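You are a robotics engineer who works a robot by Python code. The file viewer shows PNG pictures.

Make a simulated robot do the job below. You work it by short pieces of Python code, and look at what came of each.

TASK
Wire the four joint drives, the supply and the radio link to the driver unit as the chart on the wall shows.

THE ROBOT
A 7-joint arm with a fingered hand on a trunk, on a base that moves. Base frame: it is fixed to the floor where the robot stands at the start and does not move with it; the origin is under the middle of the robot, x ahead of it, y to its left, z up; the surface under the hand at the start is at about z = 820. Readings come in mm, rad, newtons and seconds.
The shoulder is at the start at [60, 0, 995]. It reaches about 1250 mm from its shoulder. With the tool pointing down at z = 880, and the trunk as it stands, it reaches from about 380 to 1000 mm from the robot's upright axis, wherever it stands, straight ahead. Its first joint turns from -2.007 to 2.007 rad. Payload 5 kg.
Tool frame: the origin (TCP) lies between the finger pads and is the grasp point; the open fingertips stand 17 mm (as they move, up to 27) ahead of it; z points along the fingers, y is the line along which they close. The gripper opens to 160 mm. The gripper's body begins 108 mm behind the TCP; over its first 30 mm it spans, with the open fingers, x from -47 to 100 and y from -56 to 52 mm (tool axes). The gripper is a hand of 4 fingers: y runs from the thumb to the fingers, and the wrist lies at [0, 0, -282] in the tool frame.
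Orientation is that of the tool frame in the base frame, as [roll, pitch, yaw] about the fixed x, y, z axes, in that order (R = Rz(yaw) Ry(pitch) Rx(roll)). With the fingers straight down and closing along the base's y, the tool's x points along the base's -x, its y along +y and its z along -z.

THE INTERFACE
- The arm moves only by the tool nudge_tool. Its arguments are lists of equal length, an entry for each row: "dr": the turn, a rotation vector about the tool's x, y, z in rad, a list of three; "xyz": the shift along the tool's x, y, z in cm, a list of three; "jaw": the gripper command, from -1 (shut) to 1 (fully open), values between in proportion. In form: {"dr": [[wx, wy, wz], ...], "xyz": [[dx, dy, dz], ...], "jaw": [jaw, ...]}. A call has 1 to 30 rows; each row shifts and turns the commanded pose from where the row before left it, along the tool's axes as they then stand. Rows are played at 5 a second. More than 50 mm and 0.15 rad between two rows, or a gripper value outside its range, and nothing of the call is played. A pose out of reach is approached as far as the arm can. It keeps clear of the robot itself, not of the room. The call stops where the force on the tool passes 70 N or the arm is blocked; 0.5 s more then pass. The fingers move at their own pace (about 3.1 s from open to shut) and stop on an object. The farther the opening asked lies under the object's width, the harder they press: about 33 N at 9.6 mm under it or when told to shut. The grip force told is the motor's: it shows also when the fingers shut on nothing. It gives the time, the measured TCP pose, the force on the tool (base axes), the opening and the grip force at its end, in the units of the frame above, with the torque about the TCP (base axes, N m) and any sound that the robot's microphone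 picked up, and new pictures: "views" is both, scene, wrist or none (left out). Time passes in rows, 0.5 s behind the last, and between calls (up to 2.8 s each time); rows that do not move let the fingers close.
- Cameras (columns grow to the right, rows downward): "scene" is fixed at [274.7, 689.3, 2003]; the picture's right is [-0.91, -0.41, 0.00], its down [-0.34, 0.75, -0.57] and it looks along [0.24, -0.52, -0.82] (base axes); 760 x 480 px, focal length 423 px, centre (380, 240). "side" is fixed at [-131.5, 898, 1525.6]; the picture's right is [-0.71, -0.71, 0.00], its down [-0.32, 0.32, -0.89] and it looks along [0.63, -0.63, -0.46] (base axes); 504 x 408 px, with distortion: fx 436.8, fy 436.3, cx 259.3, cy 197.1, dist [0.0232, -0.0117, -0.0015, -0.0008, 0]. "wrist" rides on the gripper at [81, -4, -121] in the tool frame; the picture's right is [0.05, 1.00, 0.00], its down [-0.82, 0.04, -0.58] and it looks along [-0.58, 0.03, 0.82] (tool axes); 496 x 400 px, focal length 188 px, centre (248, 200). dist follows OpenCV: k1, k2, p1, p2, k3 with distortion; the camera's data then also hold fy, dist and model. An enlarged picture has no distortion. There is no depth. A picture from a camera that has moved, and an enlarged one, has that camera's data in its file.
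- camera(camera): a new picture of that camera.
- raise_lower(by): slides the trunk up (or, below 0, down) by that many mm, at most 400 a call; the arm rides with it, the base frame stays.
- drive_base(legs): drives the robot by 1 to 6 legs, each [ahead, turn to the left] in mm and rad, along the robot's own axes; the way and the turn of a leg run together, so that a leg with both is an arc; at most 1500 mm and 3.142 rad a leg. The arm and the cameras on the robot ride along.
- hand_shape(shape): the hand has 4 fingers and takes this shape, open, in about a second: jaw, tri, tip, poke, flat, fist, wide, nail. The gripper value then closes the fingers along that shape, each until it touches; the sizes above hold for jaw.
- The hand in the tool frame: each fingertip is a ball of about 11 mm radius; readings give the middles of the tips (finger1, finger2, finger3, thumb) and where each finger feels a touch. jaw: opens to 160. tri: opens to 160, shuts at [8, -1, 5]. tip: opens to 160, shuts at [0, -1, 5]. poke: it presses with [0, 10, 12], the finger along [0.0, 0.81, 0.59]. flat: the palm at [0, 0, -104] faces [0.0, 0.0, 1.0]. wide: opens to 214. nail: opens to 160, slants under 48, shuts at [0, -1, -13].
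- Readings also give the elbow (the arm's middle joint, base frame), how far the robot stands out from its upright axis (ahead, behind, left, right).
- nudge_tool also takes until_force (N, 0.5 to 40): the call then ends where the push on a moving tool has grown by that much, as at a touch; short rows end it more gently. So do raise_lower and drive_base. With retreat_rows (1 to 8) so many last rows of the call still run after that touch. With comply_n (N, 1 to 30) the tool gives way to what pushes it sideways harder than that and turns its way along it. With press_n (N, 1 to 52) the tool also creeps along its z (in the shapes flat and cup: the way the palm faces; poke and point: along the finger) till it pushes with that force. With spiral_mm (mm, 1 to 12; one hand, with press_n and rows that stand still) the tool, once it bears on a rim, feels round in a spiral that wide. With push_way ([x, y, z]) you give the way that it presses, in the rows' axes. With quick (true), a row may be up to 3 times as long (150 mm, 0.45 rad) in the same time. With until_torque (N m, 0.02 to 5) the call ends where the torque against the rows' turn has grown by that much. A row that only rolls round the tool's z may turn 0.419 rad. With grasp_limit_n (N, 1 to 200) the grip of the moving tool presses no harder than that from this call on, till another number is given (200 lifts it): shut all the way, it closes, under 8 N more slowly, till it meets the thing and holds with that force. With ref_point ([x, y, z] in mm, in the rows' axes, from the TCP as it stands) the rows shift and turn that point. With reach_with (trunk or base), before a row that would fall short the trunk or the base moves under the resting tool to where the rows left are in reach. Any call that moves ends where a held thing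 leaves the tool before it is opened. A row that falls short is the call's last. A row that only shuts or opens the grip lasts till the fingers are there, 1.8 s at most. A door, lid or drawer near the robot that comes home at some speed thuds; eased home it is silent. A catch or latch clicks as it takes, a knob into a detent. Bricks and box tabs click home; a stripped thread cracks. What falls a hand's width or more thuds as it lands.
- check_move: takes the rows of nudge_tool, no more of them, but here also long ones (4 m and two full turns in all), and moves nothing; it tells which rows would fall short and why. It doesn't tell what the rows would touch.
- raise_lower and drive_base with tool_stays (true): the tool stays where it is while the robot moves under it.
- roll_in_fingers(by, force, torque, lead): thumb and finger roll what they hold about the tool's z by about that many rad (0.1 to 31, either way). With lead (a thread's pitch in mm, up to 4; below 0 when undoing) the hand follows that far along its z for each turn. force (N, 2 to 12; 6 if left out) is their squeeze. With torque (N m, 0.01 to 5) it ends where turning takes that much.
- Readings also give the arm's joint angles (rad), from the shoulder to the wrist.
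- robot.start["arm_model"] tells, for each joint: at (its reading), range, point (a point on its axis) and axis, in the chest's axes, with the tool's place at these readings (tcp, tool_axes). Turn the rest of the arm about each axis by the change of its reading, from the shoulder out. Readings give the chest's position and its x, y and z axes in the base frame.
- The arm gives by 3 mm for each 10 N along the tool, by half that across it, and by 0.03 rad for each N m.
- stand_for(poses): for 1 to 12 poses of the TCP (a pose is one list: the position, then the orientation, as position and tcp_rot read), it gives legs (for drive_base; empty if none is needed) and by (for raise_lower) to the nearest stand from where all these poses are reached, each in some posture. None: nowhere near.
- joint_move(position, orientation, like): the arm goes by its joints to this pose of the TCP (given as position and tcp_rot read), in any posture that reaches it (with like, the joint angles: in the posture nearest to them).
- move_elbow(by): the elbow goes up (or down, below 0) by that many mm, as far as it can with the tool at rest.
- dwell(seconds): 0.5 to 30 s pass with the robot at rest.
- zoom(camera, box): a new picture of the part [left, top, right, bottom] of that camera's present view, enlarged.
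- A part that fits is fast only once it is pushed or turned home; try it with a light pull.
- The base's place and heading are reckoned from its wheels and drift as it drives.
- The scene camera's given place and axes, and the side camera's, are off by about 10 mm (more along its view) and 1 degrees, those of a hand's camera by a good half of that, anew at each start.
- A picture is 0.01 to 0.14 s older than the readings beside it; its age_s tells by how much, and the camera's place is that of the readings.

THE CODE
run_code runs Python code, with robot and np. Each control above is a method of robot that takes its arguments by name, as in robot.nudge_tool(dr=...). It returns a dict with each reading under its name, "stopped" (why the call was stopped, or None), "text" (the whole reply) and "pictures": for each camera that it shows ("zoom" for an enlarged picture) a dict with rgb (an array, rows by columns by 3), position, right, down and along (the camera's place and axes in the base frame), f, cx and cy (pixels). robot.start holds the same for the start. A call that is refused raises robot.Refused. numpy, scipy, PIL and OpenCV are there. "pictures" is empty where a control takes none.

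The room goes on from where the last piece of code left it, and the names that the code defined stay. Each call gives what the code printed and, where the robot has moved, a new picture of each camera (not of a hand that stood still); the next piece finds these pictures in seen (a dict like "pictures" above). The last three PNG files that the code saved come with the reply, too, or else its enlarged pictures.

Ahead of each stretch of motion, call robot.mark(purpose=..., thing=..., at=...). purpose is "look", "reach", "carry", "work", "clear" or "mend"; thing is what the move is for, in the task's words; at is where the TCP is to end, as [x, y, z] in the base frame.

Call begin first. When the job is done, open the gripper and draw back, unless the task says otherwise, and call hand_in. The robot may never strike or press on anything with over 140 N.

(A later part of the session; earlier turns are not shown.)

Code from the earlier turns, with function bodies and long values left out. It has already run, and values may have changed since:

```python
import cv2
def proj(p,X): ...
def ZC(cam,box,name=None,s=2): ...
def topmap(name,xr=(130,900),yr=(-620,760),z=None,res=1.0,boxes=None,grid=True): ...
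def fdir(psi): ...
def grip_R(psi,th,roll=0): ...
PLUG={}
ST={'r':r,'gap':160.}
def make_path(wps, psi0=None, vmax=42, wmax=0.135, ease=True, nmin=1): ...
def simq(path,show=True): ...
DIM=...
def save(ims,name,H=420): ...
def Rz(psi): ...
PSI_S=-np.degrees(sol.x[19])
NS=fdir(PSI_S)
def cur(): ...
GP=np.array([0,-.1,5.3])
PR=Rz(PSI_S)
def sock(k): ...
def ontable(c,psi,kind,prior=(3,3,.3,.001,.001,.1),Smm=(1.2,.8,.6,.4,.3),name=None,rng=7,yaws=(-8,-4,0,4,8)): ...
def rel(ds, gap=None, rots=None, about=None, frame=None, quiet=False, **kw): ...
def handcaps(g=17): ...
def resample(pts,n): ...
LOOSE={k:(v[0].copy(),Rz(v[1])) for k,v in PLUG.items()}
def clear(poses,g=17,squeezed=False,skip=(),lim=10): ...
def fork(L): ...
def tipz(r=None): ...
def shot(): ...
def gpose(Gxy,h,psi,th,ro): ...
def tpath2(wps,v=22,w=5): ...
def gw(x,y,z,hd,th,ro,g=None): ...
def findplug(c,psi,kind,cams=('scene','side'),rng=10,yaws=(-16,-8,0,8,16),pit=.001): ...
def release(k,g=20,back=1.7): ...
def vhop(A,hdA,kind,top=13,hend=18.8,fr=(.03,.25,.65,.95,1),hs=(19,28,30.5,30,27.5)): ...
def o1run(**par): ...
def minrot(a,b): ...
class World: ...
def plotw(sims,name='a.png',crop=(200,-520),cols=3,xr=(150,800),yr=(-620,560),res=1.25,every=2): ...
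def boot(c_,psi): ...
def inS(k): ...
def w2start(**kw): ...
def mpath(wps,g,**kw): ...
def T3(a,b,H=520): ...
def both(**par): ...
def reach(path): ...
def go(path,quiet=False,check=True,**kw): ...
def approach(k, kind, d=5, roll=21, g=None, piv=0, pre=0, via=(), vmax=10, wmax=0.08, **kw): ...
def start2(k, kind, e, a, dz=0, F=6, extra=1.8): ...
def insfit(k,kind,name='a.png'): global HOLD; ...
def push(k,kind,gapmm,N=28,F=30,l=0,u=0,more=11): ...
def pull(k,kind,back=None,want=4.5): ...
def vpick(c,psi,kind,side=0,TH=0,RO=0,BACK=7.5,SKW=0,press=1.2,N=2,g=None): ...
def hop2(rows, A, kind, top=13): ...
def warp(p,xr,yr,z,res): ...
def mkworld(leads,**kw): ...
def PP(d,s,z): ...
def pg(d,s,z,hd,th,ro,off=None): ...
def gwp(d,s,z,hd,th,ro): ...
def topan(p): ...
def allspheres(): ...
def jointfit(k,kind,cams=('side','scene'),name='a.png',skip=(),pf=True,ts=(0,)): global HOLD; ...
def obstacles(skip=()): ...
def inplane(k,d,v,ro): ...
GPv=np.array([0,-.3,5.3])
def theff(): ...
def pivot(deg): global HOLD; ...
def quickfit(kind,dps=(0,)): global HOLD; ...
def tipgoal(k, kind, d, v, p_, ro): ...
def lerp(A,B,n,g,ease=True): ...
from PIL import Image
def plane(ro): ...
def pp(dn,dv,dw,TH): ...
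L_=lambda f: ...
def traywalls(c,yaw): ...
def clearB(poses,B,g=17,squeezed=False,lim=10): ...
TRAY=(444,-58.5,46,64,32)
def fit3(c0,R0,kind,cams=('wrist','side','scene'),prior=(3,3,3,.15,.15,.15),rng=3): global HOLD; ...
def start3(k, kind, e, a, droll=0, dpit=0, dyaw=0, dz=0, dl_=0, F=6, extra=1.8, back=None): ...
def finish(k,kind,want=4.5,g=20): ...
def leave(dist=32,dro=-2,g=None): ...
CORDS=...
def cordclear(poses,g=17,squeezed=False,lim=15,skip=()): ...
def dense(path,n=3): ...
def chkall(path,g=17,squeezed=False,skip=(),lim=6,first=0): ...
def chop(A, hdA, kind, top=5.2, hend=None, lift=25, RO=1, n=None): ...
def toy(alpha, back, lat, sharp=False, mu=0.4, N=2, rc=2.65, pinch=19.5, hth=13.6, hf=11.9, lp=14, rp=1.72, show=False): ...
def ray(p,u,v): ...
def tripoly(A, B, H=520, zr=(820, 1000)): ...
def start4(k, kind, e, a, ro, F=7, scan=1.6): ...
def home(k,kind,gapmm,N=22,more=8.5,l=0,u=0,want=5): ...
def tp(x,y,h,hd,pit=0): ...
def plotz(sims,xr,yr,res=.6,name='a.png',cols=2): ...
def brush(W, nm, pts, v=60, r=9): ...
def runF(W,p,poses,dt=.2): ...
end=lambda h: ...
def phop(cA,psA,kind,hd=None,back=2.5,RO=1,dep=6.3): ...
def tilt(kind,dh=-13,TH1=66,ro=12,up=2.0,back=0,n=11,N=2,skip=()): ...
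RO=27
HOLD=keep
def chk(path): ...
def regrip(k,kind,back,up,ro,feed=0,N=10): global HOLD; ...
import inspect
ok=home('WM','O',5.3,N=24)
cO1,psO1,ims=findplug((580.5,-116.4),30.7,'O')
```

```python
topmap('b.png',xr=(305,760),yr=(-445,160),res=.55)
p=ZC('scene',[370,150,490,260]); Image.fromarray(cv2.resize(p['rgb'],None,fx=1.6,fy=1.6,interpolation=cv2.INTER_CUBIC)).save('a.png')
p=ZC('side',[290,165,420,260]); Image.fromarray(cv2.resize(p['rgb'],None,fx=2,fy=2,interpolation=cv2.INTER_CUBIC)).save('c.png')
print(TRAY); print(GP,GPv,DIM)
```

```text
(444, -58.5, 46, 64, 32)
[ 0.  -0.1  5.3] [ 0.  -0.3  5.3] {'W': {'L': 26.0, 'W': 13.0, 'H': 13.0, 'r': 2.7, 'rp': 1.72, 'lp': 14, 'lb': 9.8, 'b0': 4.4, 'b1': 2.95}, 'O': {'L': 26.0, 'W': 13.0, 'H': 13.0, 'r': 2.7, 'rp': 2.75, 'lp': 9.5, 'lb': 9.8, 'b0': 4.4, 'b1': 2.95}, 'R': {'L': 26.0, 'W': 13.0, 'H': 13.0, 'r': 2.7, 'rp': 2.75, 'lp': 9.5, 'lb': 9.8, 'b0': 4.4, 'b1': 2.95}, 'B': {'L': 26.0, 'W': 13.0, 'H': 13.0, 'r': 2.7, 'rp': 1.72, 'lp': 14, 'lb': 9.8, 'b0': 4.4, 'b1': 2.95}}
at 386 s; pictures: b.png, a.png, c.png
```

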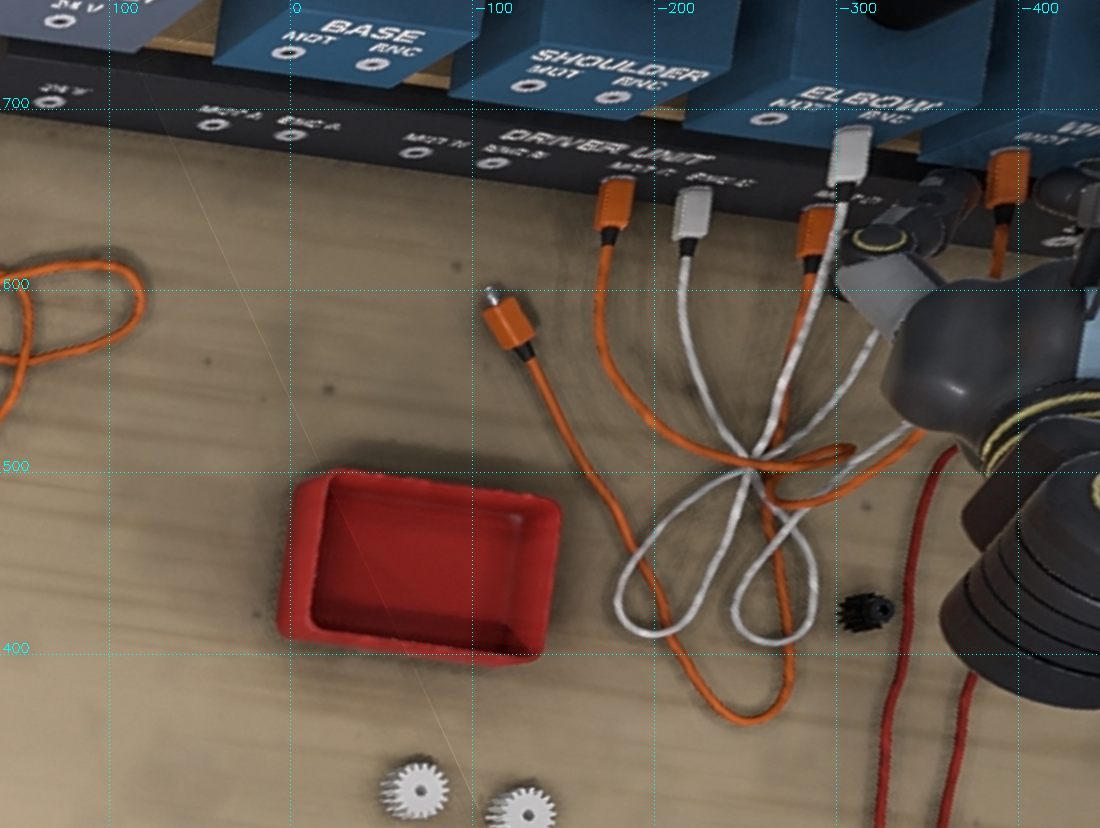

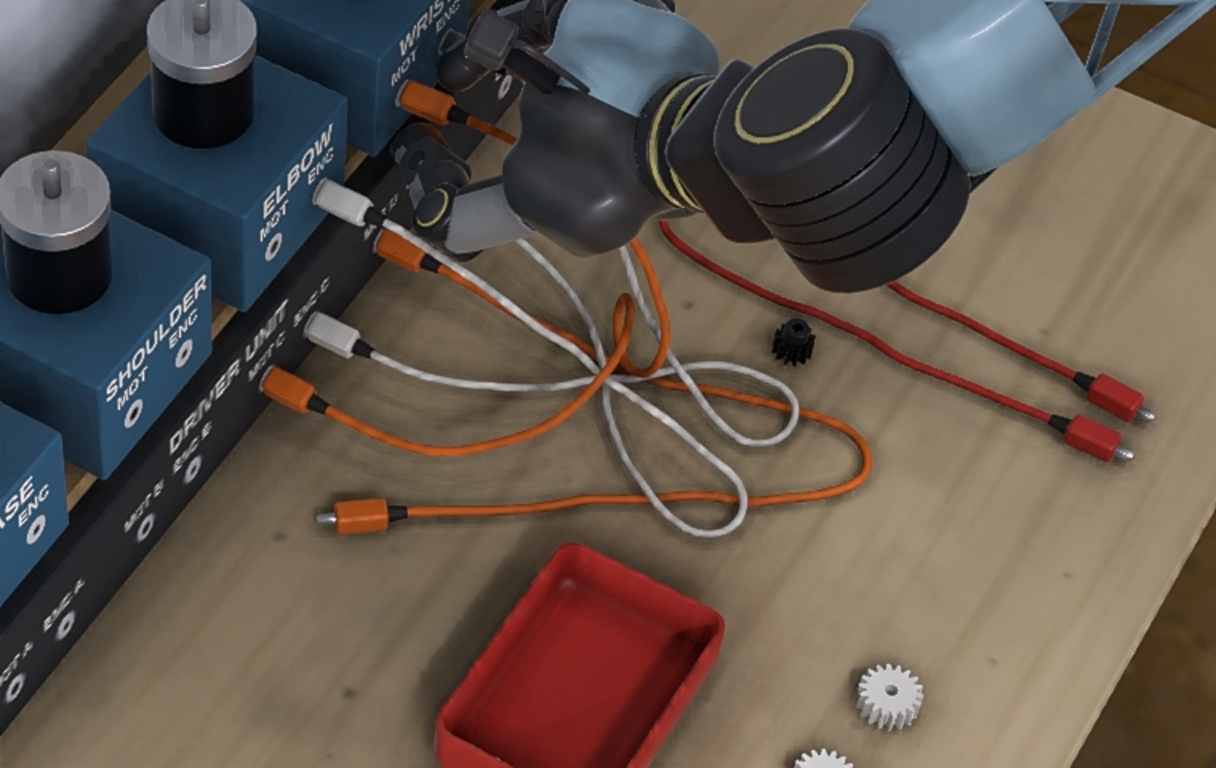

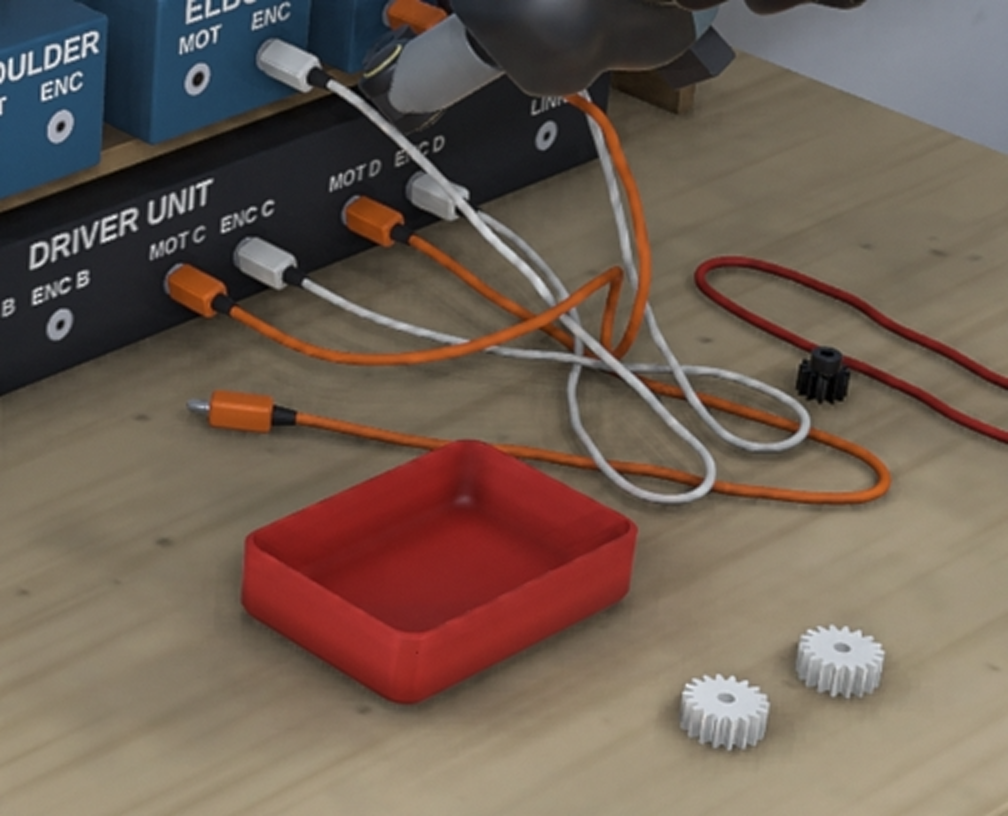

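```python
import linecache,time
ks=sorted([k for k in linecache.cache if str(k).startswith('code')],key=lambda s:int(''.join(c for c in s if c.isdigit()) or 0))
print(len(ks))
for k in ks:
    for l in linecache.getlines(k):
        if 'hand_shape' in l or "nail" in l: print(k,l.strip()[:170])
```

```text
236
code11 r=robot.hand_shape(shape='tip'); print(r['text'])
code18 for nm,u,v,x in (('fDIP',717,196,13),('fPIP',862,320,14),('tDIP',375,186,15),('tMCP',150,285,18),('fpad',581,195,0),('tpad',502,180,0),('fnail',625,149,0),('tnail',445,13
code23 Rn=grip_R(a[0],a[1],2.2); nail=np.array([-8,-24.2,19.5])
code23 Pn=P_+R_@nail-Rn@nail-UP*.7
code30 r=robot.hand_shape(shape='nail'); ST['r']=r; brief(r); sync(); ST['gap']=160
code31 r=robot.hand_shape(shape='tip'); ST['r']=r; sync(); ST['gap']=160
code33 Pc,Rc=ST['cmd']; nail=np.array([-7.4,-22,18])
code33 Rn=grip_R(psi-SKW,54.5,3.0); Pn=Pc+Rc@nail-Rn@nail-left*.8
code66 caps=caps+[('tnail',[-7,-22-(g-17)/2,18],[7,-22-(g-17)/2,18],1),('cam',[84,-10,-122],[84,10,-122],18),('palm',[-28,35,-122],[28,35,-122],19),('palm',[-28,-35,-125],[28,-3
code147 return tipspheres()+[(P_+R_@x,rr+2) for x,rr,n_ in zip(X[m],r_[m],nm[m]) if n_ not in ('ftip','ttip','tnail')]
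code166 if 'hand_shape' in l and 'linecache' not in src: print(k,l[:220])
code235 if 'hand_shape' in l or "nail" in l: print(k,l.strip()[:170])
at 386 s; pictures: none, as the robot has not moved
```

```python
CORDS['O2up']=np.array([[628,-286,937],[595,-282,933],[570,-280,912],[545,-278,880],[520,-270,850],[495,-255,830.]])
CORDS['O2lo']=np.array([[625,-158,844],[590,-156,842],[560,-160,838],[535,-178,836],[515,-205,838],[505,-240,850.]])
T=sock('EM')-NS*19.5
print('flipped at EM: min clearance (normal/squeezed)')
for t in (35,40,45,50,55,60,65):
    row=[]
    for ro in (-60,-50,-42,-36,-30,-20,-10,0,10,20,30,40,50):
        R=grip_R(PSI_S+180,-t,ro); pose=(T-R@GP,R)
        a=clear([pose],g=10,squeezed=True,skip=('EM',),lim=20); b=clear([(pose[0]-NS*3,R)],g=19,skip=('EM',),lim=20); c=cordclear([pose],g=10,lim=20)
        d={k:v for k,v in {**b,**a}.items() if 'tip' not in k or k.startswith('EE')}
        k=min(d,key=d.get) if d else ''; row.append('%d:%s %.0f|%.0f'%(ro,k.replace('module','mod'),d.get(k,20),min(c.values()) if c else 20))
    print(t,'  '.join(row))
```

```text
flipped at EM: min clearance (normal/squeezed)
35 -60:driver/f3 -15|20  -50:driver/f3 -15|20  -42:driver/f3 -15|20  -36:driver/f3 -6|20  -30:mod/f3 -10|19  -20:mod/f3 -15|16  -10:mod/f3 -15|12  0:mod/f3 -15|6  10:mod/f3 -15|0  20:EEboot/tmid -9|-5  30:EEboot/tmid -15|-11  40:EEboot/tmid -14|-13  50:EE/tDIP -11|-6
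40 -60:driver/f3 -13|20  -50:driver/f3 -13|20  -42:driver/f3 -13|20  -36:driver/f3 -4|20  -30:mod/f3 -8|19  -20:mod/f3 -13|16  -10:mod/f3 -13|10  0:mod/f3 -13|4  10:mod/f3 -13|-1  20:EEboot/tmid -10|-6  30:EEboot/tmid -13|-12  40:EEboot/tDIP -13|-13  50:EE/tDIP -9|-5
45 -60:driver/f3 -11|20  -50:driver/f3 -11|20  -42:driver/f3 -11|20  -36:driver/f3 -3|20  -30:mod/f3 -8|18  -20:mod/f3 -11|14  -10:mod/f3 -11|8  0:mod/f3 -11|3  10:mod/f3 -11|-2  20:EEboot/tmid -10|-7  30:EEboot/tDIP -11|-13  40:EEboot/tDIP -12|-11  50:EEboot/tDIP -7|-4
50 -60:driver/f3 -9|20  -50:driver/f3 -9|20  -42:driver/f3 -9|20  -36:driver/f3 -1|20  -30:mod/f3 -7|18  -20:mod/f3 -9|12  -10:mod/f3 -9|7  0:mod/f3 -9|2  10:mod/f3 -9|-2  20:EEboot/tmid -9|-8  30:EEboot/tDIP -11|-15  40:EEboot/tDIP -11|-10  50:EEboot/tDIP -6|-4
55 -60:driver/f3 -7|20  -50:driver/f3 -7|20  -42:driver/f3 -7|20  -36:mod/f3 0|19  -30:mod/f3 -6|16  -20:mod/f3 -7|10  -10:mod/f3 -7|5  0:mod/f3 -7|0  10:mod/f3 -7|-3  20:EEboot/tmid -8|-10  30:EEboot/tDIP -11|-15  40:EEboot/tDIP -10|-10  50:EEboot/tDIP -5|-9
60 -60:driver/f3 -4|20  -50:driver/f3 -4|20  -42:driver/f3 -4|20  -36:mod/f3 2|17  -30:mod/f3 -4|14  -20:mod/f3 -4|8  -10:mod/f3 -4|3  0:mod/f3 -4|-1  10:EEboot/tmid -6|-5  20:EEboot/tDIP -7|-11  30:EEboot/tDIP -10|-14  40:EEboot/tDIP -9|-10  50:EEboot/tDIP -4|-13
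65 -60:driver/f3 -2|20  -50:driver/f3 -2|20  -42:driver/f3 -2|18  -36:mod/f3 2|15  -30:mod/f3 -2|12  -20:mod/f3 -2|6  -10:mod/f3 -2|2  0:EEboot/tmid -3|-2  10:EEboot/tmid -6|-6  20:EEboot/tDIP -8|-12  30:EEboot/tDIP -8|-14  40:EEboot/tDIP -7|-11  50:EEboot/tDIP -2|-16
at 386 s; pictures: none, as the robot has not moved
```

```python
LOOSE.pop('O1a',None); LOOSE.pop('O2b',None); print(LOOSE.keys())
def score(x,y,H,TH=0,RO=1,g=17):
    hf=7*np.sin(np.radians(abs(TH)))+13.9*np.cos(np.radians(TH))-.9+17*np.sin(np.radians(RO))-1.2
    ps=[gpose((x,y),h,H,TH,RO) for h in (hf,hf+20)]
    d={**clear(ps,g=g,skip=('table',),lim=30),**cordclear(ps,g=g,lim=30)}
    k=min(d,key=d.get) if d else ''; return d.get(k,30),k
for y in (-70,-50,-30,-10,10,30):
    for H in (20,35,50,65,80):
        b=max((score(x,y,H)+(x,) for x in range(515,575,4)),key=lambda s:s[0]); print('y',y,'H',H,b,end=' | ')
    print()
```

```text
dict_keys(['Ra', 'Rb', 'O3a', 'O3b', 'O4a', 'O4b', 'W3a', 'W3b', 'W4a', 'W4b', 'Ba', 'Bb'])
y -70 H 20 (4.7, 'W1up/f3', 539) | y -70 H 35 (-5.7, 'dMCboot/f1', 527) | y -70 H 50 (-1.8, 'driver/f1', 535) | y -70 H 65 (-7.6, 'tray/tmid', 527) | y -70 H 80 (-5.6, 'tray/tmid', 531) | 
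y -50 H 20 (-2.4, 'O2lo/f1', 527) | y -50 H 35 (4.3, 'O2lo/f3', 539) | y -50 H 50 (-2.3, 'O2lo/f3', 535) | y -50 H 65 (-5.4, 'driver/f1', 535) | y -50 H 80 (-4.2, 'tray/tmid', 535) | 
y -30 H 20 (5.0, 'O2lo/f3', 535) | y -30 H 35 (1.0, 'O2lo/f3', 539) | y -30 H 50 (-0.3, 'driver/f1', 539) | y -30 H 65 (-5.1, 'tray/tDIP', 535) | y -30 H 80 (-4.4, 'driver/f1', 539) | 
y -10 H 20 (15.6, 'O2lo/f3', 539) | y -10 H 35 (12.2, 'tray/tDIP', 543) | y -10 H 50 (0.6, 'tray/tDIP', 539) | y -10 H 65 (-4.0, 'driver/f1', 539) | y -10 H 80 (-5.0, 'tray/tmid', 539) | 
y 10 H 20 (30, '', 535) | y 10 H 35 (23.7, 'driver/f1', 535) | y 10 H 50 (14.4, 'tray/tDIP', 527) | y 10 H 65 (6.0, 'tray/tDIP', 531) | y 10 H 80 (-0.6, 'tray/tDIP', 539) | 
y 30 H 20 (30.0, 'tray/fDIP', 531) | y 30 H 35 (30, '', 527) | y 30 H 50 (27.7, 'driver/f1', 519) | y 30 H 65 (23.7, 'tray/tDIP', 515) | y 30 H 80 (15.7, 'driver/f1', 527) | 
at 386 s; pictures: none, as the robot has not moved
```

```python
import re
print(PLUG['O1a'],PLUG['O1b'])
W0=mkworld(['O1'],n=27)
cb,Rb=inS('dMD')
pts=[boot(cO1,psO1),[520,-150,823],[500,-163,823],[470,-180,823],[430,-198,823],[400,-213,823],[375,-230,823],[364,-251,823],[375,-268,823],[400,-273,823],[440,-267,823],[480,-260,823],[520,-256,826],[570,-246,838],boot(cb,PSI_S)]
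pts=np.array(pts,float); print('len',np.linalg.norm(np.diff(pts,axis=0),axis=1).sum(),np.linalg.norm(np.diff(W0.X['O1'],axis=0),axis=1).sum()*1000)
W0.put('O1',Rz(psO1),pts,Rb); W0.fix('O1b',cb,Rb); W0.fix('O1a',cO1+[0,0,.5],Rz(psO1)); W0.step(600); W0.free('O1a'); W0.step(500); W0.report(['O1a'])
sims=[(W0,'now')]
for tg in ([(570,-90),(552,-60),(541,-40)],[(570,-90),(552,-55),(542,-12)],[(570,-90),(548,-40),(528,15)]):
    W=fork(W0); W.m.eq_data[W.eq['O1a'],10]=0
    W.run('O1a',tpath2([(*cO1[:2],826.9,30,0)]+[(*t,826.9,30,0) for t in tg],v=12)); W.report(['O1a'],'held'); W.free('O1a'); W.step(1000); W.report(['O1a'],'free'); sims.append((W,str(tg[-1])))
W0.m.eq_data[W0.eq['O1a'],10]=1
plotz(sims,(330,700),(-340,100),res=.8)
```

```text
(array([ 577.192 , -293.5485,  826.7003]), np.float64(-99.5417303774518)) (array([ 538.116 , -286.0695,  826.7003]), np.float64(-98.70774619682209))
len 495.66426120376417 494.92416235065537
 O1a [ 581 -116  827] [31  0  0] {}
held O1a [541 -40 827] [59 -1  0] {}
free O1a [541 -40 827] [59  0  0] {}
held O1a [542 -13 827] [69 -1  0] {'tray': 0.004}
free O1a [542 -12 827] [70  0  0] {'tray': 0.004}
held O1a [528  14 827] [83 -1  0] {'tray': 0.014}
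free O1a [528  14 827] [83  0  0] {'tray': 0.014}
at 386 s; pictures: a.png
```

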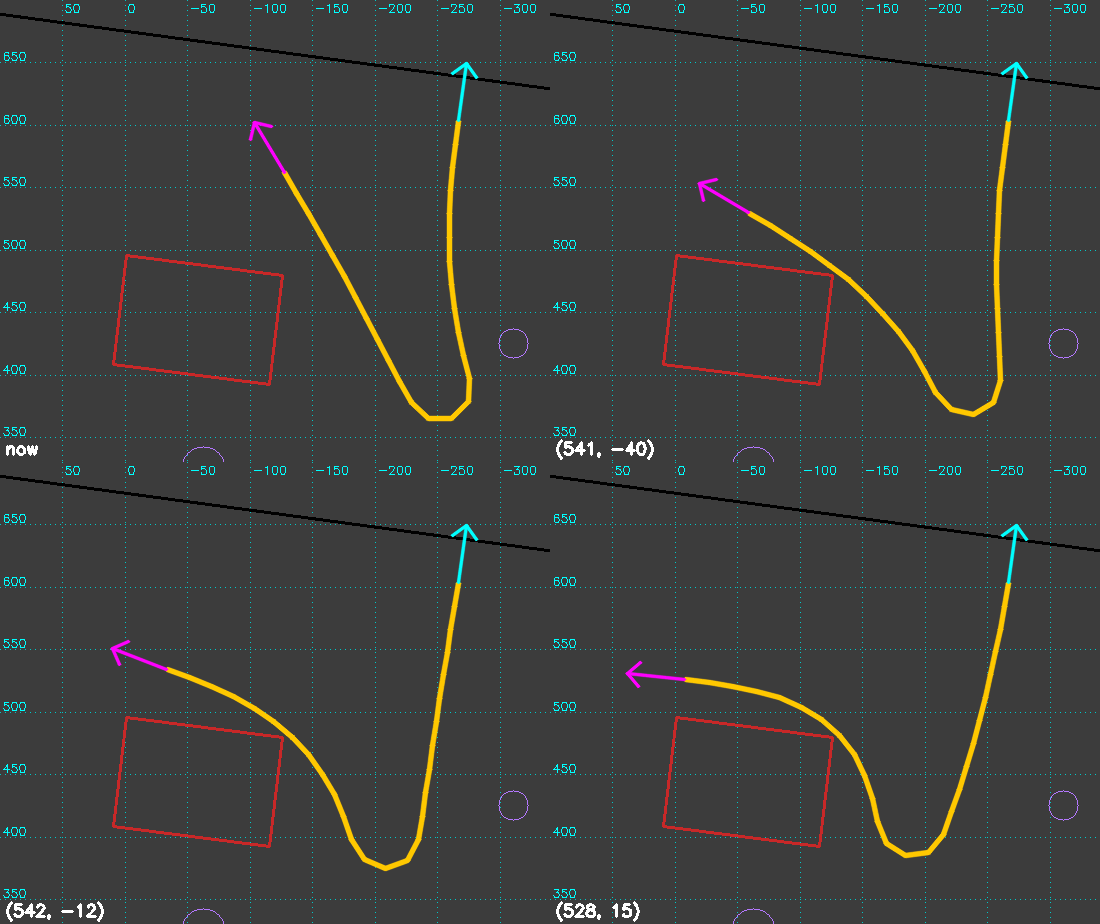

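```python
def showcords(boxes=(('scene',[370,150,490,260]),('side',[290,165,420,260])),name='a.png',extra=None):
    ims=[]
    for cam,b in boxes:
        p=ZC(cam,b); s=1.3 if cam=='scene' else 1.55; im=cv2.resize(p['rgb'],None,fx=s,fy=s,interpolation=cv2.INTER_CUBIC)
        for k,C in {**CORDS,**(extra or {})}.items():
            for u,v in proj(p,resample(C,25))*s: cv2.circle(im,(int(u),int(v)),2,(0,255,0),-1)
        ims.append(im)
    save(ims,name,620)
showcords()
print(np.array(ST['r']['fingertips']))
G0=cO1-fdir(psO1)*3
for TH in (25,35,45,52):
  for H in (5,12,18):
    row=[]
    for ro in (4,6,8,10,13,16):
        hf=7*np.sin(np.radians(TH))+13.9*np.cos(np.radians(TH))-.9+21*np.sin(np.radians(ro))+.5
        ps=[gpose(G0,hf,H,TH,ro)]; a=clear(ps,g=18,skip=('table',),lim=30); b=cordclear(ps,g=18,lim=30); t=clear(ps,g=18,lim=30)
        ka=min(a,key=a.get) if a else ''; kb=min(b,key=b.get) if b else ''
        row.append('%d: %s %.0f, %s %.0f, t%.0f'%(ro,ka,a.get(ka,30),kb,b.get(kb,30),min(t.get('table/f3',30),t.get('table/tDIP',30),t.get('table/tMCP',30))))
    print(TH,H,' | '.join(row))
```

```text
[[ 29.4 123.  -14.2]
 [  0.1  21.    5.9]
 [-30.3 124.  -11.7]
 [  0.2 -22.6   4.4]]
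25 5 4: dMD/f1 22, W1up/f3 -10, t19 | 6: EEboot/f1 22, W1up/f3 -9, t20 | 8: EEboot/f1 20, W1up/f3 -7, t20 | 10: EEboot/f1 18, W1up/f3 -6, t19 | 13: EEboot/f1 15, W1up/f3 -4, t18 | 16: EEboot/f1 12, W1up/f1 -2, t17
25 12 4: driver/f1 10, W1up/f3 -11, t19 | 6: driver/f1 11, W1up/f3 -10, t20 | 8: driver/f1 11, W1up/f3 -9, t20 | 10: driver/f1 12, W1up/f3 -8, t19 | 13: EEboot/f1 9, W1up/f3 -6, t18 | 16: EEboot/f1 6, W1up/f3 -5, t17
25 18 4: driver/f1 -1, W1up/f3 -12, t19 | 6: driver/f1 -0, W1up/f3 -10, t20 | 8: driver/f1 0, W1up/f3 -10, t20 | 10: driver/f1 1, W1up/f3 -10, t19 | 13: driver/f1 4, W1up/f3 -9, t18 | 16: EE/f1 4, W1up/f3 -8, t17
35 5 4: dMD/f1 26, W1up/f3 -12, t13 | 6: driver/f1 30, W1up/f3 -12, t17 | 8: EEboot/f1 27, W1up/f3 -9, t16 | 10: EEboot/f1 25, W1up/f3 -8, t16 | 13: EEboot/f1 21, W1up/f1 -7, t15 | 16: EEboot/f1 16, W1up/f1 -7, t14
35 12 4: driver/f1 15, W1up/f3 -12, t13 | 6: driver/f1 16, W1up/f3 -11, t17 | 8: driver/f1 16, W1up/f3 -11, t16 | 10: driver/f1 17, W1up/f3 -9, t16 | 13: EEboot/f1 14, W1up/f3 -8, t15 | 16: EEboot/f1 10, W1up/f3 -6, t14
35 18 4: driver/f1 4, W1up/f3 -11, t13 | 6: driver/f1 5, W1up/f3 -12, t17 | 8: driver/f1 6, W1up/f3 -11, t16 | 10: driver/f1 6, W1up/f3 -10, t16 | 13: driver/f1 9, W1up/f3 -9, t15 | 16: EEboot/f1 6, W1up/f3 -8, t14
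45 5 4: tray/tMCP 23, W1up/f1 -11, t6 | 6: tray/tMCP 22, W1up/f1 -11, t11 | 8: tray/tMCP 22, W1up/f3 -12, t12 | 10: tray/tMCP 21, W1up/f3 -12, t11 | 13: tray/tMCP 20, W1up/f1 -11, t11 | 16: tray/tMCP 19, W1up/f1 -11, t10
45 12 4: tray/tMCP 18, W1up/f3 -9, t6 | 6: tray/tMCP 17, W1up/f3 -10, t11 | 8: tray/tMCP 16, W1up/f3 -12, t12 | 10: tray/tMCP 15, W1up/f3 -12, t11 | 13: tray/tMCP 14, W1up/f3 -10, t11 | 16: tray/tMCP 13, W1up/f3 -8, t10
45 18 4: driver/f1 10, W1up/f3 -10, t6 | 6: driver/f1 10, W1up/f3 -11, t11 | 8: driver/f1 11, W1up/f3 -12, t12 | 10: tray/tMCP 11, W1up/f3 -11, t11 | 13: tray/tMCP 10, W1up/f3 -11, t11 | 16: tray/tMCP 9, W1up/f3 -10, t10
52 5 4: tray/tMCP 17, W1up/f1 -12, t1 | 6: tray/tMCP 16, W1up/f1 -11, t6 | 8: tray/tMCP 16, W1up/f1 -11, t8 | 10: tray/tMCP 16, W1up/f1 -12, t8 | 13: tray/tprox 15, W1up/f3 -11, t7 | 16: tray/tprox 13, W1up/f1 -11, t6
52 12 4: tray/tMCP 12, W1up/f1 -10, t1 | 6: tray/tMCP 11, W1up/f1 -10, t6 | 8: tray/tMCP 11, W1up/f1 -10, t8 | 10: tray/tMCP 10, W1up/f3 -11, t8 | 13: tray/tMCP 10, W1up/f3 -12, t7 | 16: tray/tMCP 9, W1up/f3 -10, t6
52 18 4: tray/tMCP 8, W1up/f1 -8, t1 | 6: tray/tMCP 8, W1up/f3 -8, t6 | 8: tray/tMCP 7, W1up/f3 -9, t8 | 10: tray/tMCP 6, W1up/f3 -10, t8 | 13: tray/tMCP 5, W1up/f3 -11, t7 | 16: tray/tMCP 5, W1up/f3 -11, t6
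at 386 s; pictures: a.png
```

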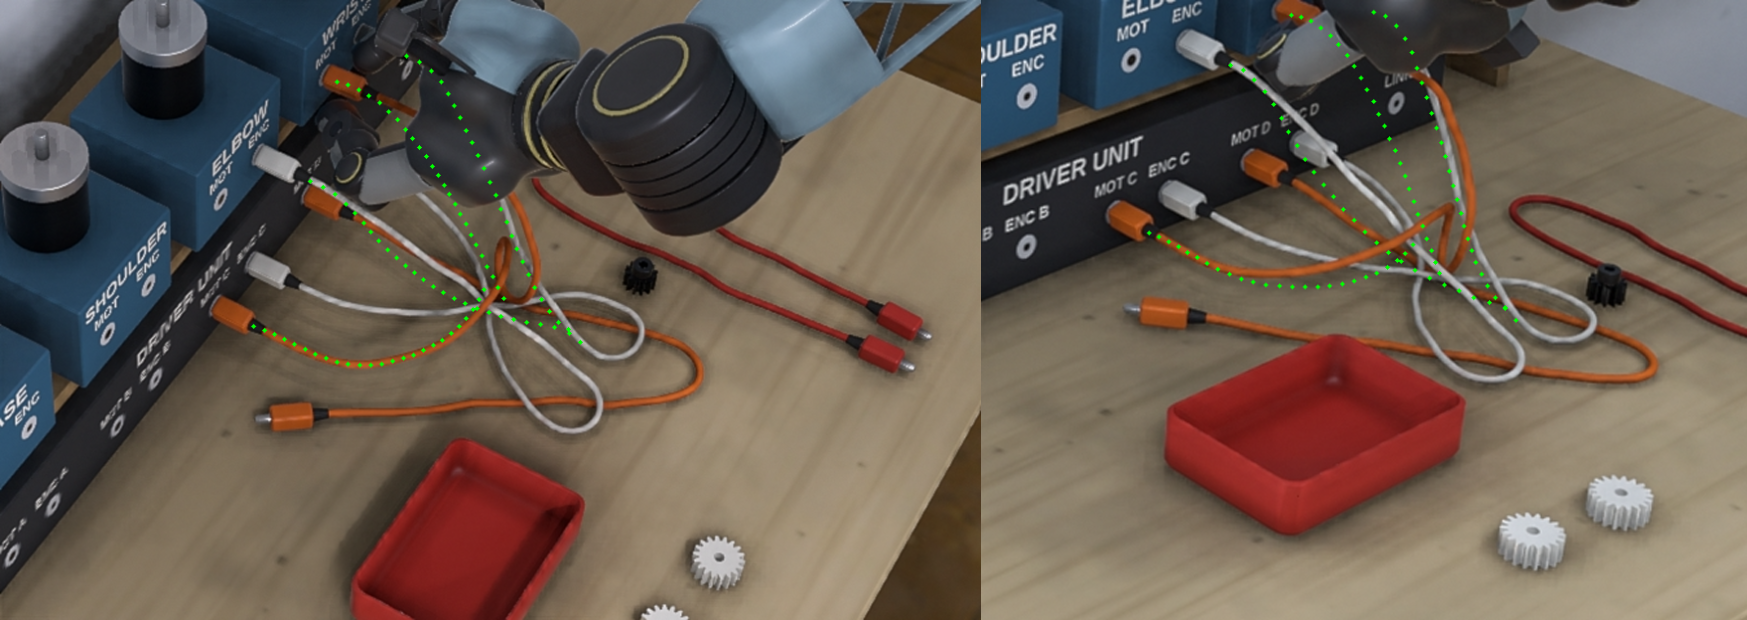

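```python
pA=ZC('scene',[370,150,490,260]); pB=ZC('side',[290,165,420,260])
def ray(p,uv):
    d=p['along']+p['right']*(uv[0]-p['cx'])/p['f']+p['down']*(uv[1]-p['cy'])/p['f']; return d/np.linalg.norm(d)
def tricord(A,B,pA=pA,pB=pB,n=14):
    A=resample(np.array(A,float),n); B=resample(np.array(B,float),300); out=[]; j0=0
    for uv in A:
        a=ray(pA,uv); best=None
        for j in range(j0,300):
            b=ray(pB,B[j]); t=np.linalg.lstsq(np.stack([a,-b],1),pB['position']-pA['position'],rcond=None)[0]
            X1,X2=pA['position']+a*t[0],pB['position']+b*t[1]; e=np.linalg.norm(X1-X2)
            if best is None or e<best[0]: best=(e,j,(X1+X2)/2)
        out.append(np.r_[best[2],best[0]])
    return np.array(out)
sa=lambda L: np.array(L)/(620/480); sb=lambda L: (np.array(L)-[981,0])/(620/408)
w1=tricord(sa([(305,182),(360,215),(420,258),(470,295),(520,325),(570,365),(596,395)]),sb([(1230,65),(1280,97),(1330,150),(1380,210),(1420,258),(1470,300),(1510,335),(1522,355)]),n=10)
o2=tricord(sa([(253,326),(300,350),(355,365),(410,357),(455,335),(485,305),(503,280)]),sb([(1146,232),(1190,258),(1240,272),(1300,270),(1370,250),(1420,226),(1448,207)]),n=9)
print(w1.round(0)); print(o2.round(0))
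```

```text
[[ 613. -204.  936.    3.]
 [ 588. -193.  940.    0.]
 [ 565. -192.  933.    0.]
 [ 545. -195.  919.    0.]
 [ 525. -201.  900.    0.]
 [ 506. -213.  874.    0.]
 [ 486. -228.  847.    0.]
 [ 462. -226.  840.    0.]
 [ 438. -213.  842.    0.]
 [ 415. -196.  845.    0.]]
[[ 627. -160.  842.    0.]
 [ 604. -157.  839.    0.]
 [ 580. -154.  842.    0.]
 [ 557. -155.  846.    0.]
 [ 537. -162.  851.    0.]
 [ 519. -173.  858.    0.]
 [ 505. -188.  865.    0.]
 [ 497. -209.  869.    0.]
 [ 492. -233.  873.    0.]]
at 386 s; pictures: 1175_zoom.png, 1176_zoom.png
```

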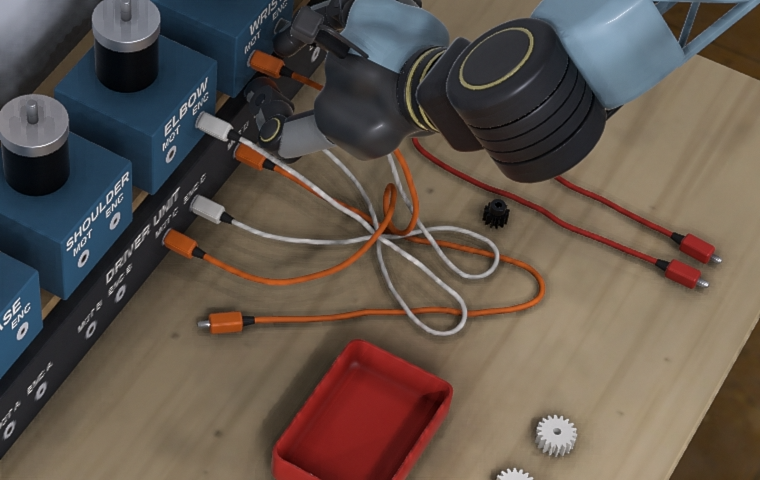

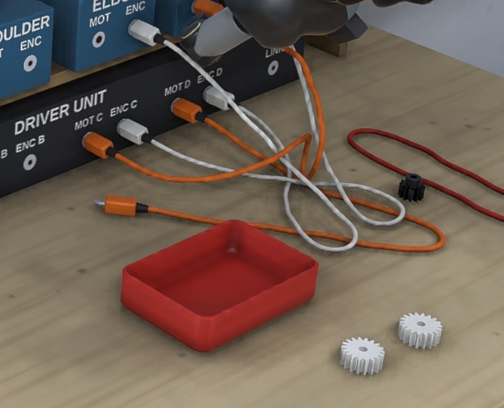

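```python
CORDS['W1up']=w1[:8,:3].copy(); CORDS['O2lo']=o2[:,:3].copy()
CORDS['O2up']=np.array([[612,-284,937],[590,-281,935],[565,-280,925],[540,-282,905],[515,-280,875],[495,-262,840.]])
def hf(TH,ro,g=17): return 7*np.sin(np.radians(abs(TH)))+13.9*np.cos(np.radians(TH))-.9+17*np.sin(np.radians(ro))
G0=cO1-fdir(psO1)*6.5
for TH in (8,12,16,20):
  for H in (4,8,12,15):
    for ro in (2,):
        ps=[gpose(G0,hf(TH,ro)+dh,H,TH,ro) for dh in (-1,8,16)]; print(TH,H,ro,clear(ps,g=19,skip=('table',),lim=14),cordclear(ps,g=19,lim=5))
```

```text
8 4 2 {'dMD/f1': 11.1, 'module/cam': 1.2, 'EEboot/f1': 4.1, 'EE/f1': 11.2} {'W1up/f3': -10.7, 'W1up/f1': -1.5, 'O2lo/fDIP': -2.9, 'O2lo/ftip': -8.0, 'O2lo/fmid': -2.7}
8 8 2 {'EEboot/f1': 2.0, 'dMD/f1': 14.0, 'driver/f1': 12.4, 'module/cam': 0.9, 'EE/f1': 6.6} {'W1up/f3': -10.2, 'W1up/f1': 0.7, 'O2lo/fDIP': -2.3, 'O2lo/ftip': -7.8, 'O2lo/fmid': -2.4}
8 12 2 {'EE/f1': 3.0, 'driver/f1': 4.8, 'module/cam': 1.7, 'EEboot/f1': 2.3} {'W1up/f3': -10.6, 'W1up/f1': 3.4, 'O2lo/fDIP': -1.8, 'O2lo/ftip': -7.3, 'O2lo/fmid': -2.2}
8 15 2 {'dEC/f1': 11.6, 'EE/f1': 1.6, 'driver/f1': -0.7, 'module/cam': 2.7, 'EEboot/f1': 4.0} {'W1up/f3': -10.8, 'O2lo/fDIP': -1.5, 'O2lo/ftip': -6.8, 'O2lo/fmid': -2.0}
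12 4 2 {'dMD/f1': 12.3, 'module/cam': 10.9, 'EEboot/f1': 7.4} {'W1up/f3': -11.6, 'W1up/f1': -3.7, 'O2lo/fDIP': -3.4, 'O2lo/ftip': -8.2, 'O2lo/fmid': -2.7}
12 8 2 {'module/cam': 10.7, 'EE/f1': 10.2, 'EEboot/f1': 3.7} {'W1up/f3': -11.0, 'W1up/f1': -1.8, 'O2lo/fDIP': -2.7, 'O2lo/ftip': -7.9, 'O2lo/fmid': -2.3}
12 12 2 {'EEboot/f1': 1.7, 'driver/f1': 6.5, 'module/cam': 11.0, 'EE/f1': 5.7} {'W1up/f3': -10.7, 'W1up/f1': 0.6, 'O2lo/fDIP': -2.2, 'O2lo/ftip': -7.3, 'O2lo/fmid': -2.1}
12 15 2 {'dEC/f1': 13.5, 'EEboot/f1': 1.9, 'driver/f1': 0.9, 'module/cam': 11.7, 'EE/f1': 3.0} {'W1up/f3': -11.3, 'W1up/f1': 2.5, 'O2lo/fDIP': -1.9, 'O2lo/ftip': -7.0, 'O2lo/fmid': -2.0}
16 4 2 {'dMD/f1': 13.6, 'EEboot/f1': 11.2} {'W1up/f3': -11.3, 'W1up/f1': -5.8, 'O2lo/fDIP': -4.0, 'O2lo/ftip': -8.4, 'O2lo/fmid': -3.0}
16 8 2 {'EEboot/f1': 6.6, 'EE/f1': 13.6} {'W1up/f3': -11.7, 'W1up/f1': -4.2, 'O2lo/fDIP': -3.2, 'O2lo/ftip': -8.0, 'O2lo/fmid': -2.6}
16 12 2 {'driver/f1': 8.2, 'EE/f1': 8.9, 'EEboot/f1': 3.0} {'W1up/f3': -11.4, 'W1up/f1': -2.2, 'O2lo/fDIP': -2.6, 'O2lo/ftip': -7.5, 'O2lo/fmid': -2.3}
16 15 2 {'EEboot/f1': 1.5, 'driver/f1': 2.6, 'EE/f1': 5.7} {'W1up/f3': -11.7, 'W1up/f1': -0.3, 'O2lo/fDIP': -2.2, 'O2lo/ftip': -7.2, 'O2lo/fmid': -2.1}
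20 4 2 {} {'W1up/f3': -10.8, 'W1up/f1': -7.7, 'O2lo/fDIP': -4.7, 'O2lo/ftip': -8.6, 'O2lo/fmid': -3.3}
20 8 2 {'EEboot/f1': 10.2} {'W1up/f3': -12.0, 'W1up/f1': -6.2, 'O2lo/fDIP': -3.8, 'O2lo/ftip': -8.0, 'O2lo/fmid': -2.9}
20 12 2 {'driver/f1': 10.0, 'EEboot/f1': 5.8, 'EE/f1': 11.9} {'W1up/f3': -11.1, 'W1up/f1': -4.5, 'O2lo/fDIP': -3.1, 'O2lo/ftip': -7.8, 'O2lo/fmid': -2.5}
20 15 2 {'driver/f1': 4.4, 'EE/f1': 8.7, 'EEboot/f1': 3.2} {'W1up/f3': -11.5, 'W1up/f1': -3.0, 'O2lo/fDIP': -2.7, 'O2lo/ftip': -7.4, 'O2lo/fmid': -2.3}
at 386 s; pictures: none, as the robot has not moved
```

```python
H,TH,RO=6,14,1.5; G0=cO1-fdir(psO1)*3.2
LOOSE['O1a']=(cO1,Rz(psO1))
path=make_path([leave(34,0),gw(566,-235,985,-3,44,22,20),gw(562,-150,985,1,32,14,20),gw(562,-75,958,4,20,6,20),gw(567,-47,905,6,15,2,20),gw(573,-70,866,H,TH,RO,20),gw(G0[0]-1,G0[1]+7,850,H,TH,RO,20)])
chkall(path,g=20,lim=10,first=2); print(chk(path)); q=simq(path)
for i,p_ in enumerate(path): print(i,(p_[0]+p_[1]@GP).round(),cordclear([p_[:2]],20,lim=6))
```

```text
12 rows {'O1a/ftip': 7.4, 'EEboot/f1': 9.3} {'W1up/f3': -8.8, 'W1up/f1': 3.4, 'O2lo/fDIP': 11.0, 'O2lo/ftip': 8.8}
every row is in reach
[[ 1.45  1.71  0.75  2.2  -0.2  -1.2  -0.18  0.  ]
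 [ 1.43  1.65  0.73  2.28 -0.16 -1.25 -0.14  0.  ]
 [ 1.38  1.56  0.77  2.36  0.02 -1.23 -0.1   0.  ]
 [ 1.3   1.52  0.8   2.39  0.2  -1.21 -0.07  0.  ]
 [ 1.21  1.47  0.83  2.39  0.36 -1.18 -0.03  0.  ]
 [ 1.11  1.44  0.86  2.37  0.54 -1.11 -0.02  0.  ]
 [ 1.03  1.42  0.86  2.32  0.7  -1.02 -0.03  0.  ]
 [ 0.96  1.43  0.83  2.25  0.79 -0.92 -0.06  0.  ]
 [ 0.91  1.47  0.78  2.17  0.81 -0.85 -0.08  0.  ]
 [ 0.91  1.48  0.72  2.11  0.79 -0.78 -0.11  0.  ]
 [ 0.92  1.47  0.68  2.07  0.78 -0.72 -0.12  0.  ]
 [ 0.92  1.46  0.66  2.06  0.78 -0.69 -0.12  0.  ]]
[ 0.92  1.46  0.66  2.06  0.78 -0.69 -0.12  0.  ] max step 0.18
0 [ 602. -281.  947.] {}
1 [ 581. -264.  967.] {}
2 [ 566. -237.  985.] {}
3 [ 563. -197.  985.] {}
4 [ 562. -157.  985.] {}
5 [ 562. -117.  979.] {}
6 [562. -81. 962.] {}
7 [564. -55. 932.] {}
8 [568. -49. 894.] {}
9 [574. -74. 863.] {}
10 [576. -99. 852.] {'W1up/f3': -1.6}
11 [ 577. -111.  850.] {'W1up/f3': -8.8, 'W1up/f1': 3.4}
at 386 s; pictures: scene, wrist, side
```

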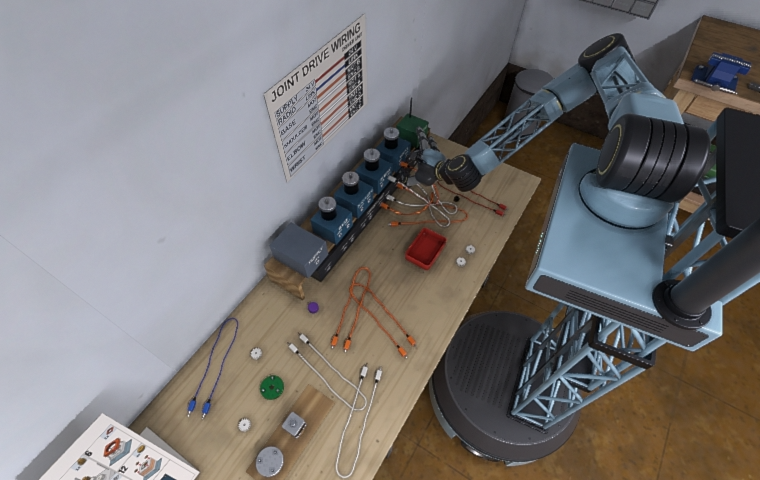

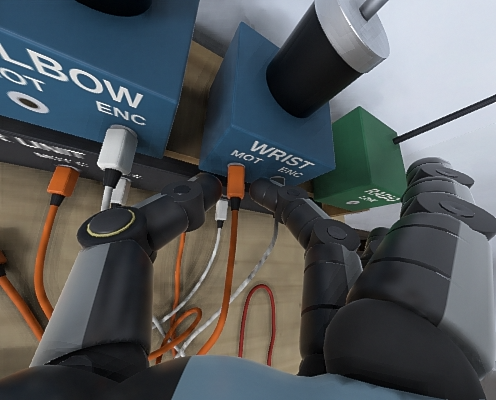

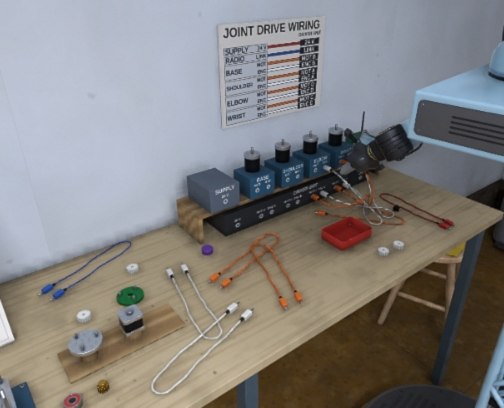

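```python
path=make_path([leave(34,0),gw(566,-238,988,-3,44,22,20),gw(562,-150,988,1,32,14,20),gw(562,-72,960,4,20,6,20),gw(567,-44,905,6,15,2,20),gw(573,-68,866,H,TH,RO,20),gw(G0[0]-1,G0[1]+7,850,H,TH,RO,20)],vmax=32)
chkall(path,g=20,lim=10,first=1)
robot.mark(purpose='reach',thing='elbow motor lead (orange), free plug',at=path[-1][0].round().tolist())
r=go(path)
c,psi,im=ontable(cO1,psO1,'O',name='b.png'); showcords()
```

```text
15 rows {'WM/ftip': 8.7, 'WM/ttip': 8.2, 'WMboot/ftip': 9.7, 'WMboot/ttip': 6.8, 'O1a/ftip': 7.3, 'EEboot/f1': 9.3} {'W1up/tprox': 8.2, 'W1up/tMCP': 7.2, 'W1up/tmid': 10.2, 'W1up/f3': -8.8, 'W1up/f1': 3.4, 'O2up/ttip': 9.3, 'O2lo/fDIP': 11.0, 'O2lo/ftip': 8.8}
15 rows: every row is in reach
t 389.9 P [ 574.8 -109.2  856.8] ang [ 6.1 13.9  1.6] F [-0.9, -0.2, -0.2] T [-0.02, 0.0, -0.04] gap 19.2 grip 0.1 stop None
    fingertips: [[30.4, 125.5, -15.3], [0.1, 21.0, 5.9], [-30.1, 124.8, -14.2], [0.2, -22.6, 4.4]]
    joint angles: [1.21, 1.77, 0.935, 2.059, 0.808, -1.025, -0.531]
    elbow: [261.9, -438.6, 1345.1]
    joints allow a turn about the tool's z of: [0.349, -5.934]
    off aim [-2.13  1.4   1.22] [-0.22  0.08  0.05]
Traceback (most recent call last):
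  File "code245", line 5, in <module>
    c,psi,im=ontable(cO1,psO1,'O',name='b.png'); showcords()
             ~~~~~~~^^^^^^^^^^^^^^^^^^^^^^^^^^^
  File "code34", line 27, in ontable
    c0,R0_=coarse(p,c,Rz(psi),kind,rng=rng,yaws=yaws,occ=occ)
           ~~~~~~^^^^^^^^^^^^^^^^^^^^^^^^^^^^^^^^^^^^^^^^^^^^
  File "code34", line 13, in coarse
    d=best[1]/sc; dc=p['right']*d[0]+p['down']*d[1]; v=ray(p,*proj(p,c)); nrm=R[:,2]
                                                       ~~~^^^^^^^^^^^^^^
TypeError: ray() takes 2 positional arguments but 3 were given
at 390 s; pictures: scene, wrist, side, 1182_zoom.png
```

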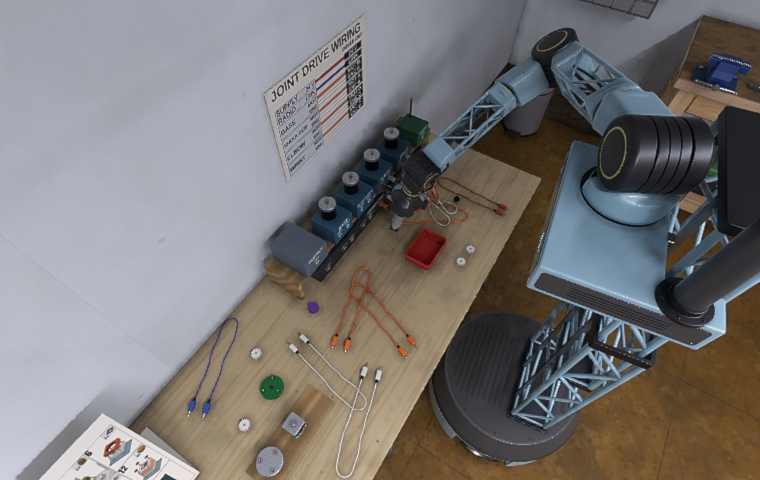

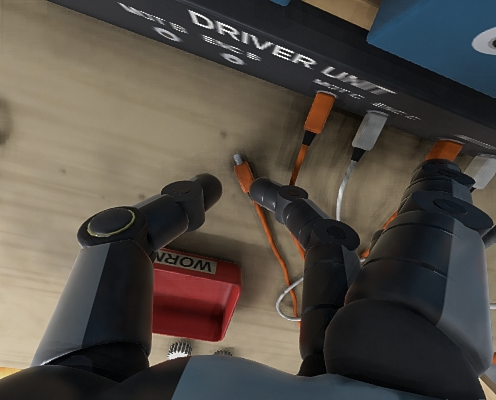

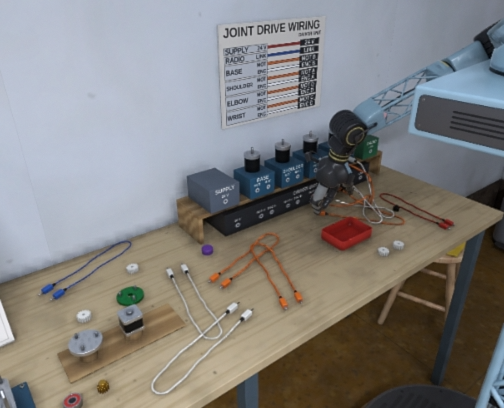

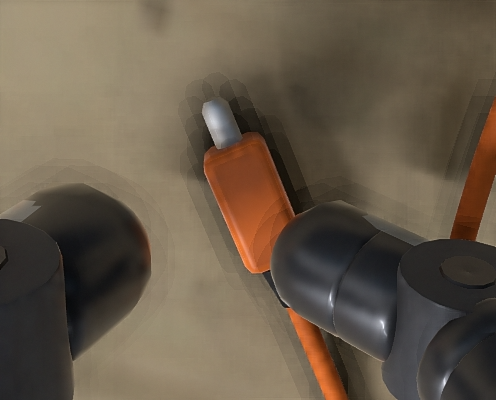

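```python
ks=sorted([k for k in linecache.cache if str(k).startswith('code')],key=lambda s:int(''.join(c for c in s if c.isdigit()) or 0))
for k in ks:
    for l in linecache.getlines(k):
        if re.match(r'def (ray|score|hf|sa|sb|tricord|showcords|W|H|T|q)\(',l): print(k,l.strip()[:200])
ray2=ray
def ray(p,u,v):
    d=p['along']+p['right']*(u-p['cx'])/p['f']+p['down']*(v-p['cy'])/p['f']; return d/np.linalg.norm(d)
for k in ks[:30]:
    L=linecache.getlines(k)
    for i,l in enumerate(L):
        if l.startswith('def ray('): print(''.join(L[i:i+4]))
```

```text
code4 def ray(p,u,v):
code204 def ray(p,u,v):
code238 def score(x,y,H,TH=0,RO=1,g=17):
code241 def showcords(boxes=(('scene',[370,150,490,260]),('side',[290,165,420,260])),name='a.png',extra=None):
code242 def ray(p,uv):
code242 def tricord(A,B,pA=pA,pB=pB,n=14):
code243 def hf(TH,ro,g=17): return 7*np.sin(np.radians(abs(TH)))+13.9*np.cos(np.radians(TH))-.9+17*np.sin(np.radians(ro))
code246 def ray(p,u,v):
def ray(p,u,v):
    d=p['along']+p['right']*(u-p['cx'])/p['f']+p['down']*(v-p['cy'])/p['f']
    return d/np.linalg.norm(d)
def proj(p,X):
at 390 s; pictures: none, as the robot has not moved
```

```python
import textwrap
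exec(inspect.getsource(tricord).replace('ray(pA,uv)','ray(pA,*uv)').replace('ray(pB,B[j])','ray(pB,*B[j])'))
c,psi,im=ontable(cO1,psO1,'O',name='b.png'); showcords(); tipz()
```

```text
on table [ 580.35 -117.61  825.82] [30.8  0.   0. ]
   tip heights f1 62.0 f2 31.1 f3 46.4 thumb 31.3
at 390 s; pictures: b.png, a.png
```

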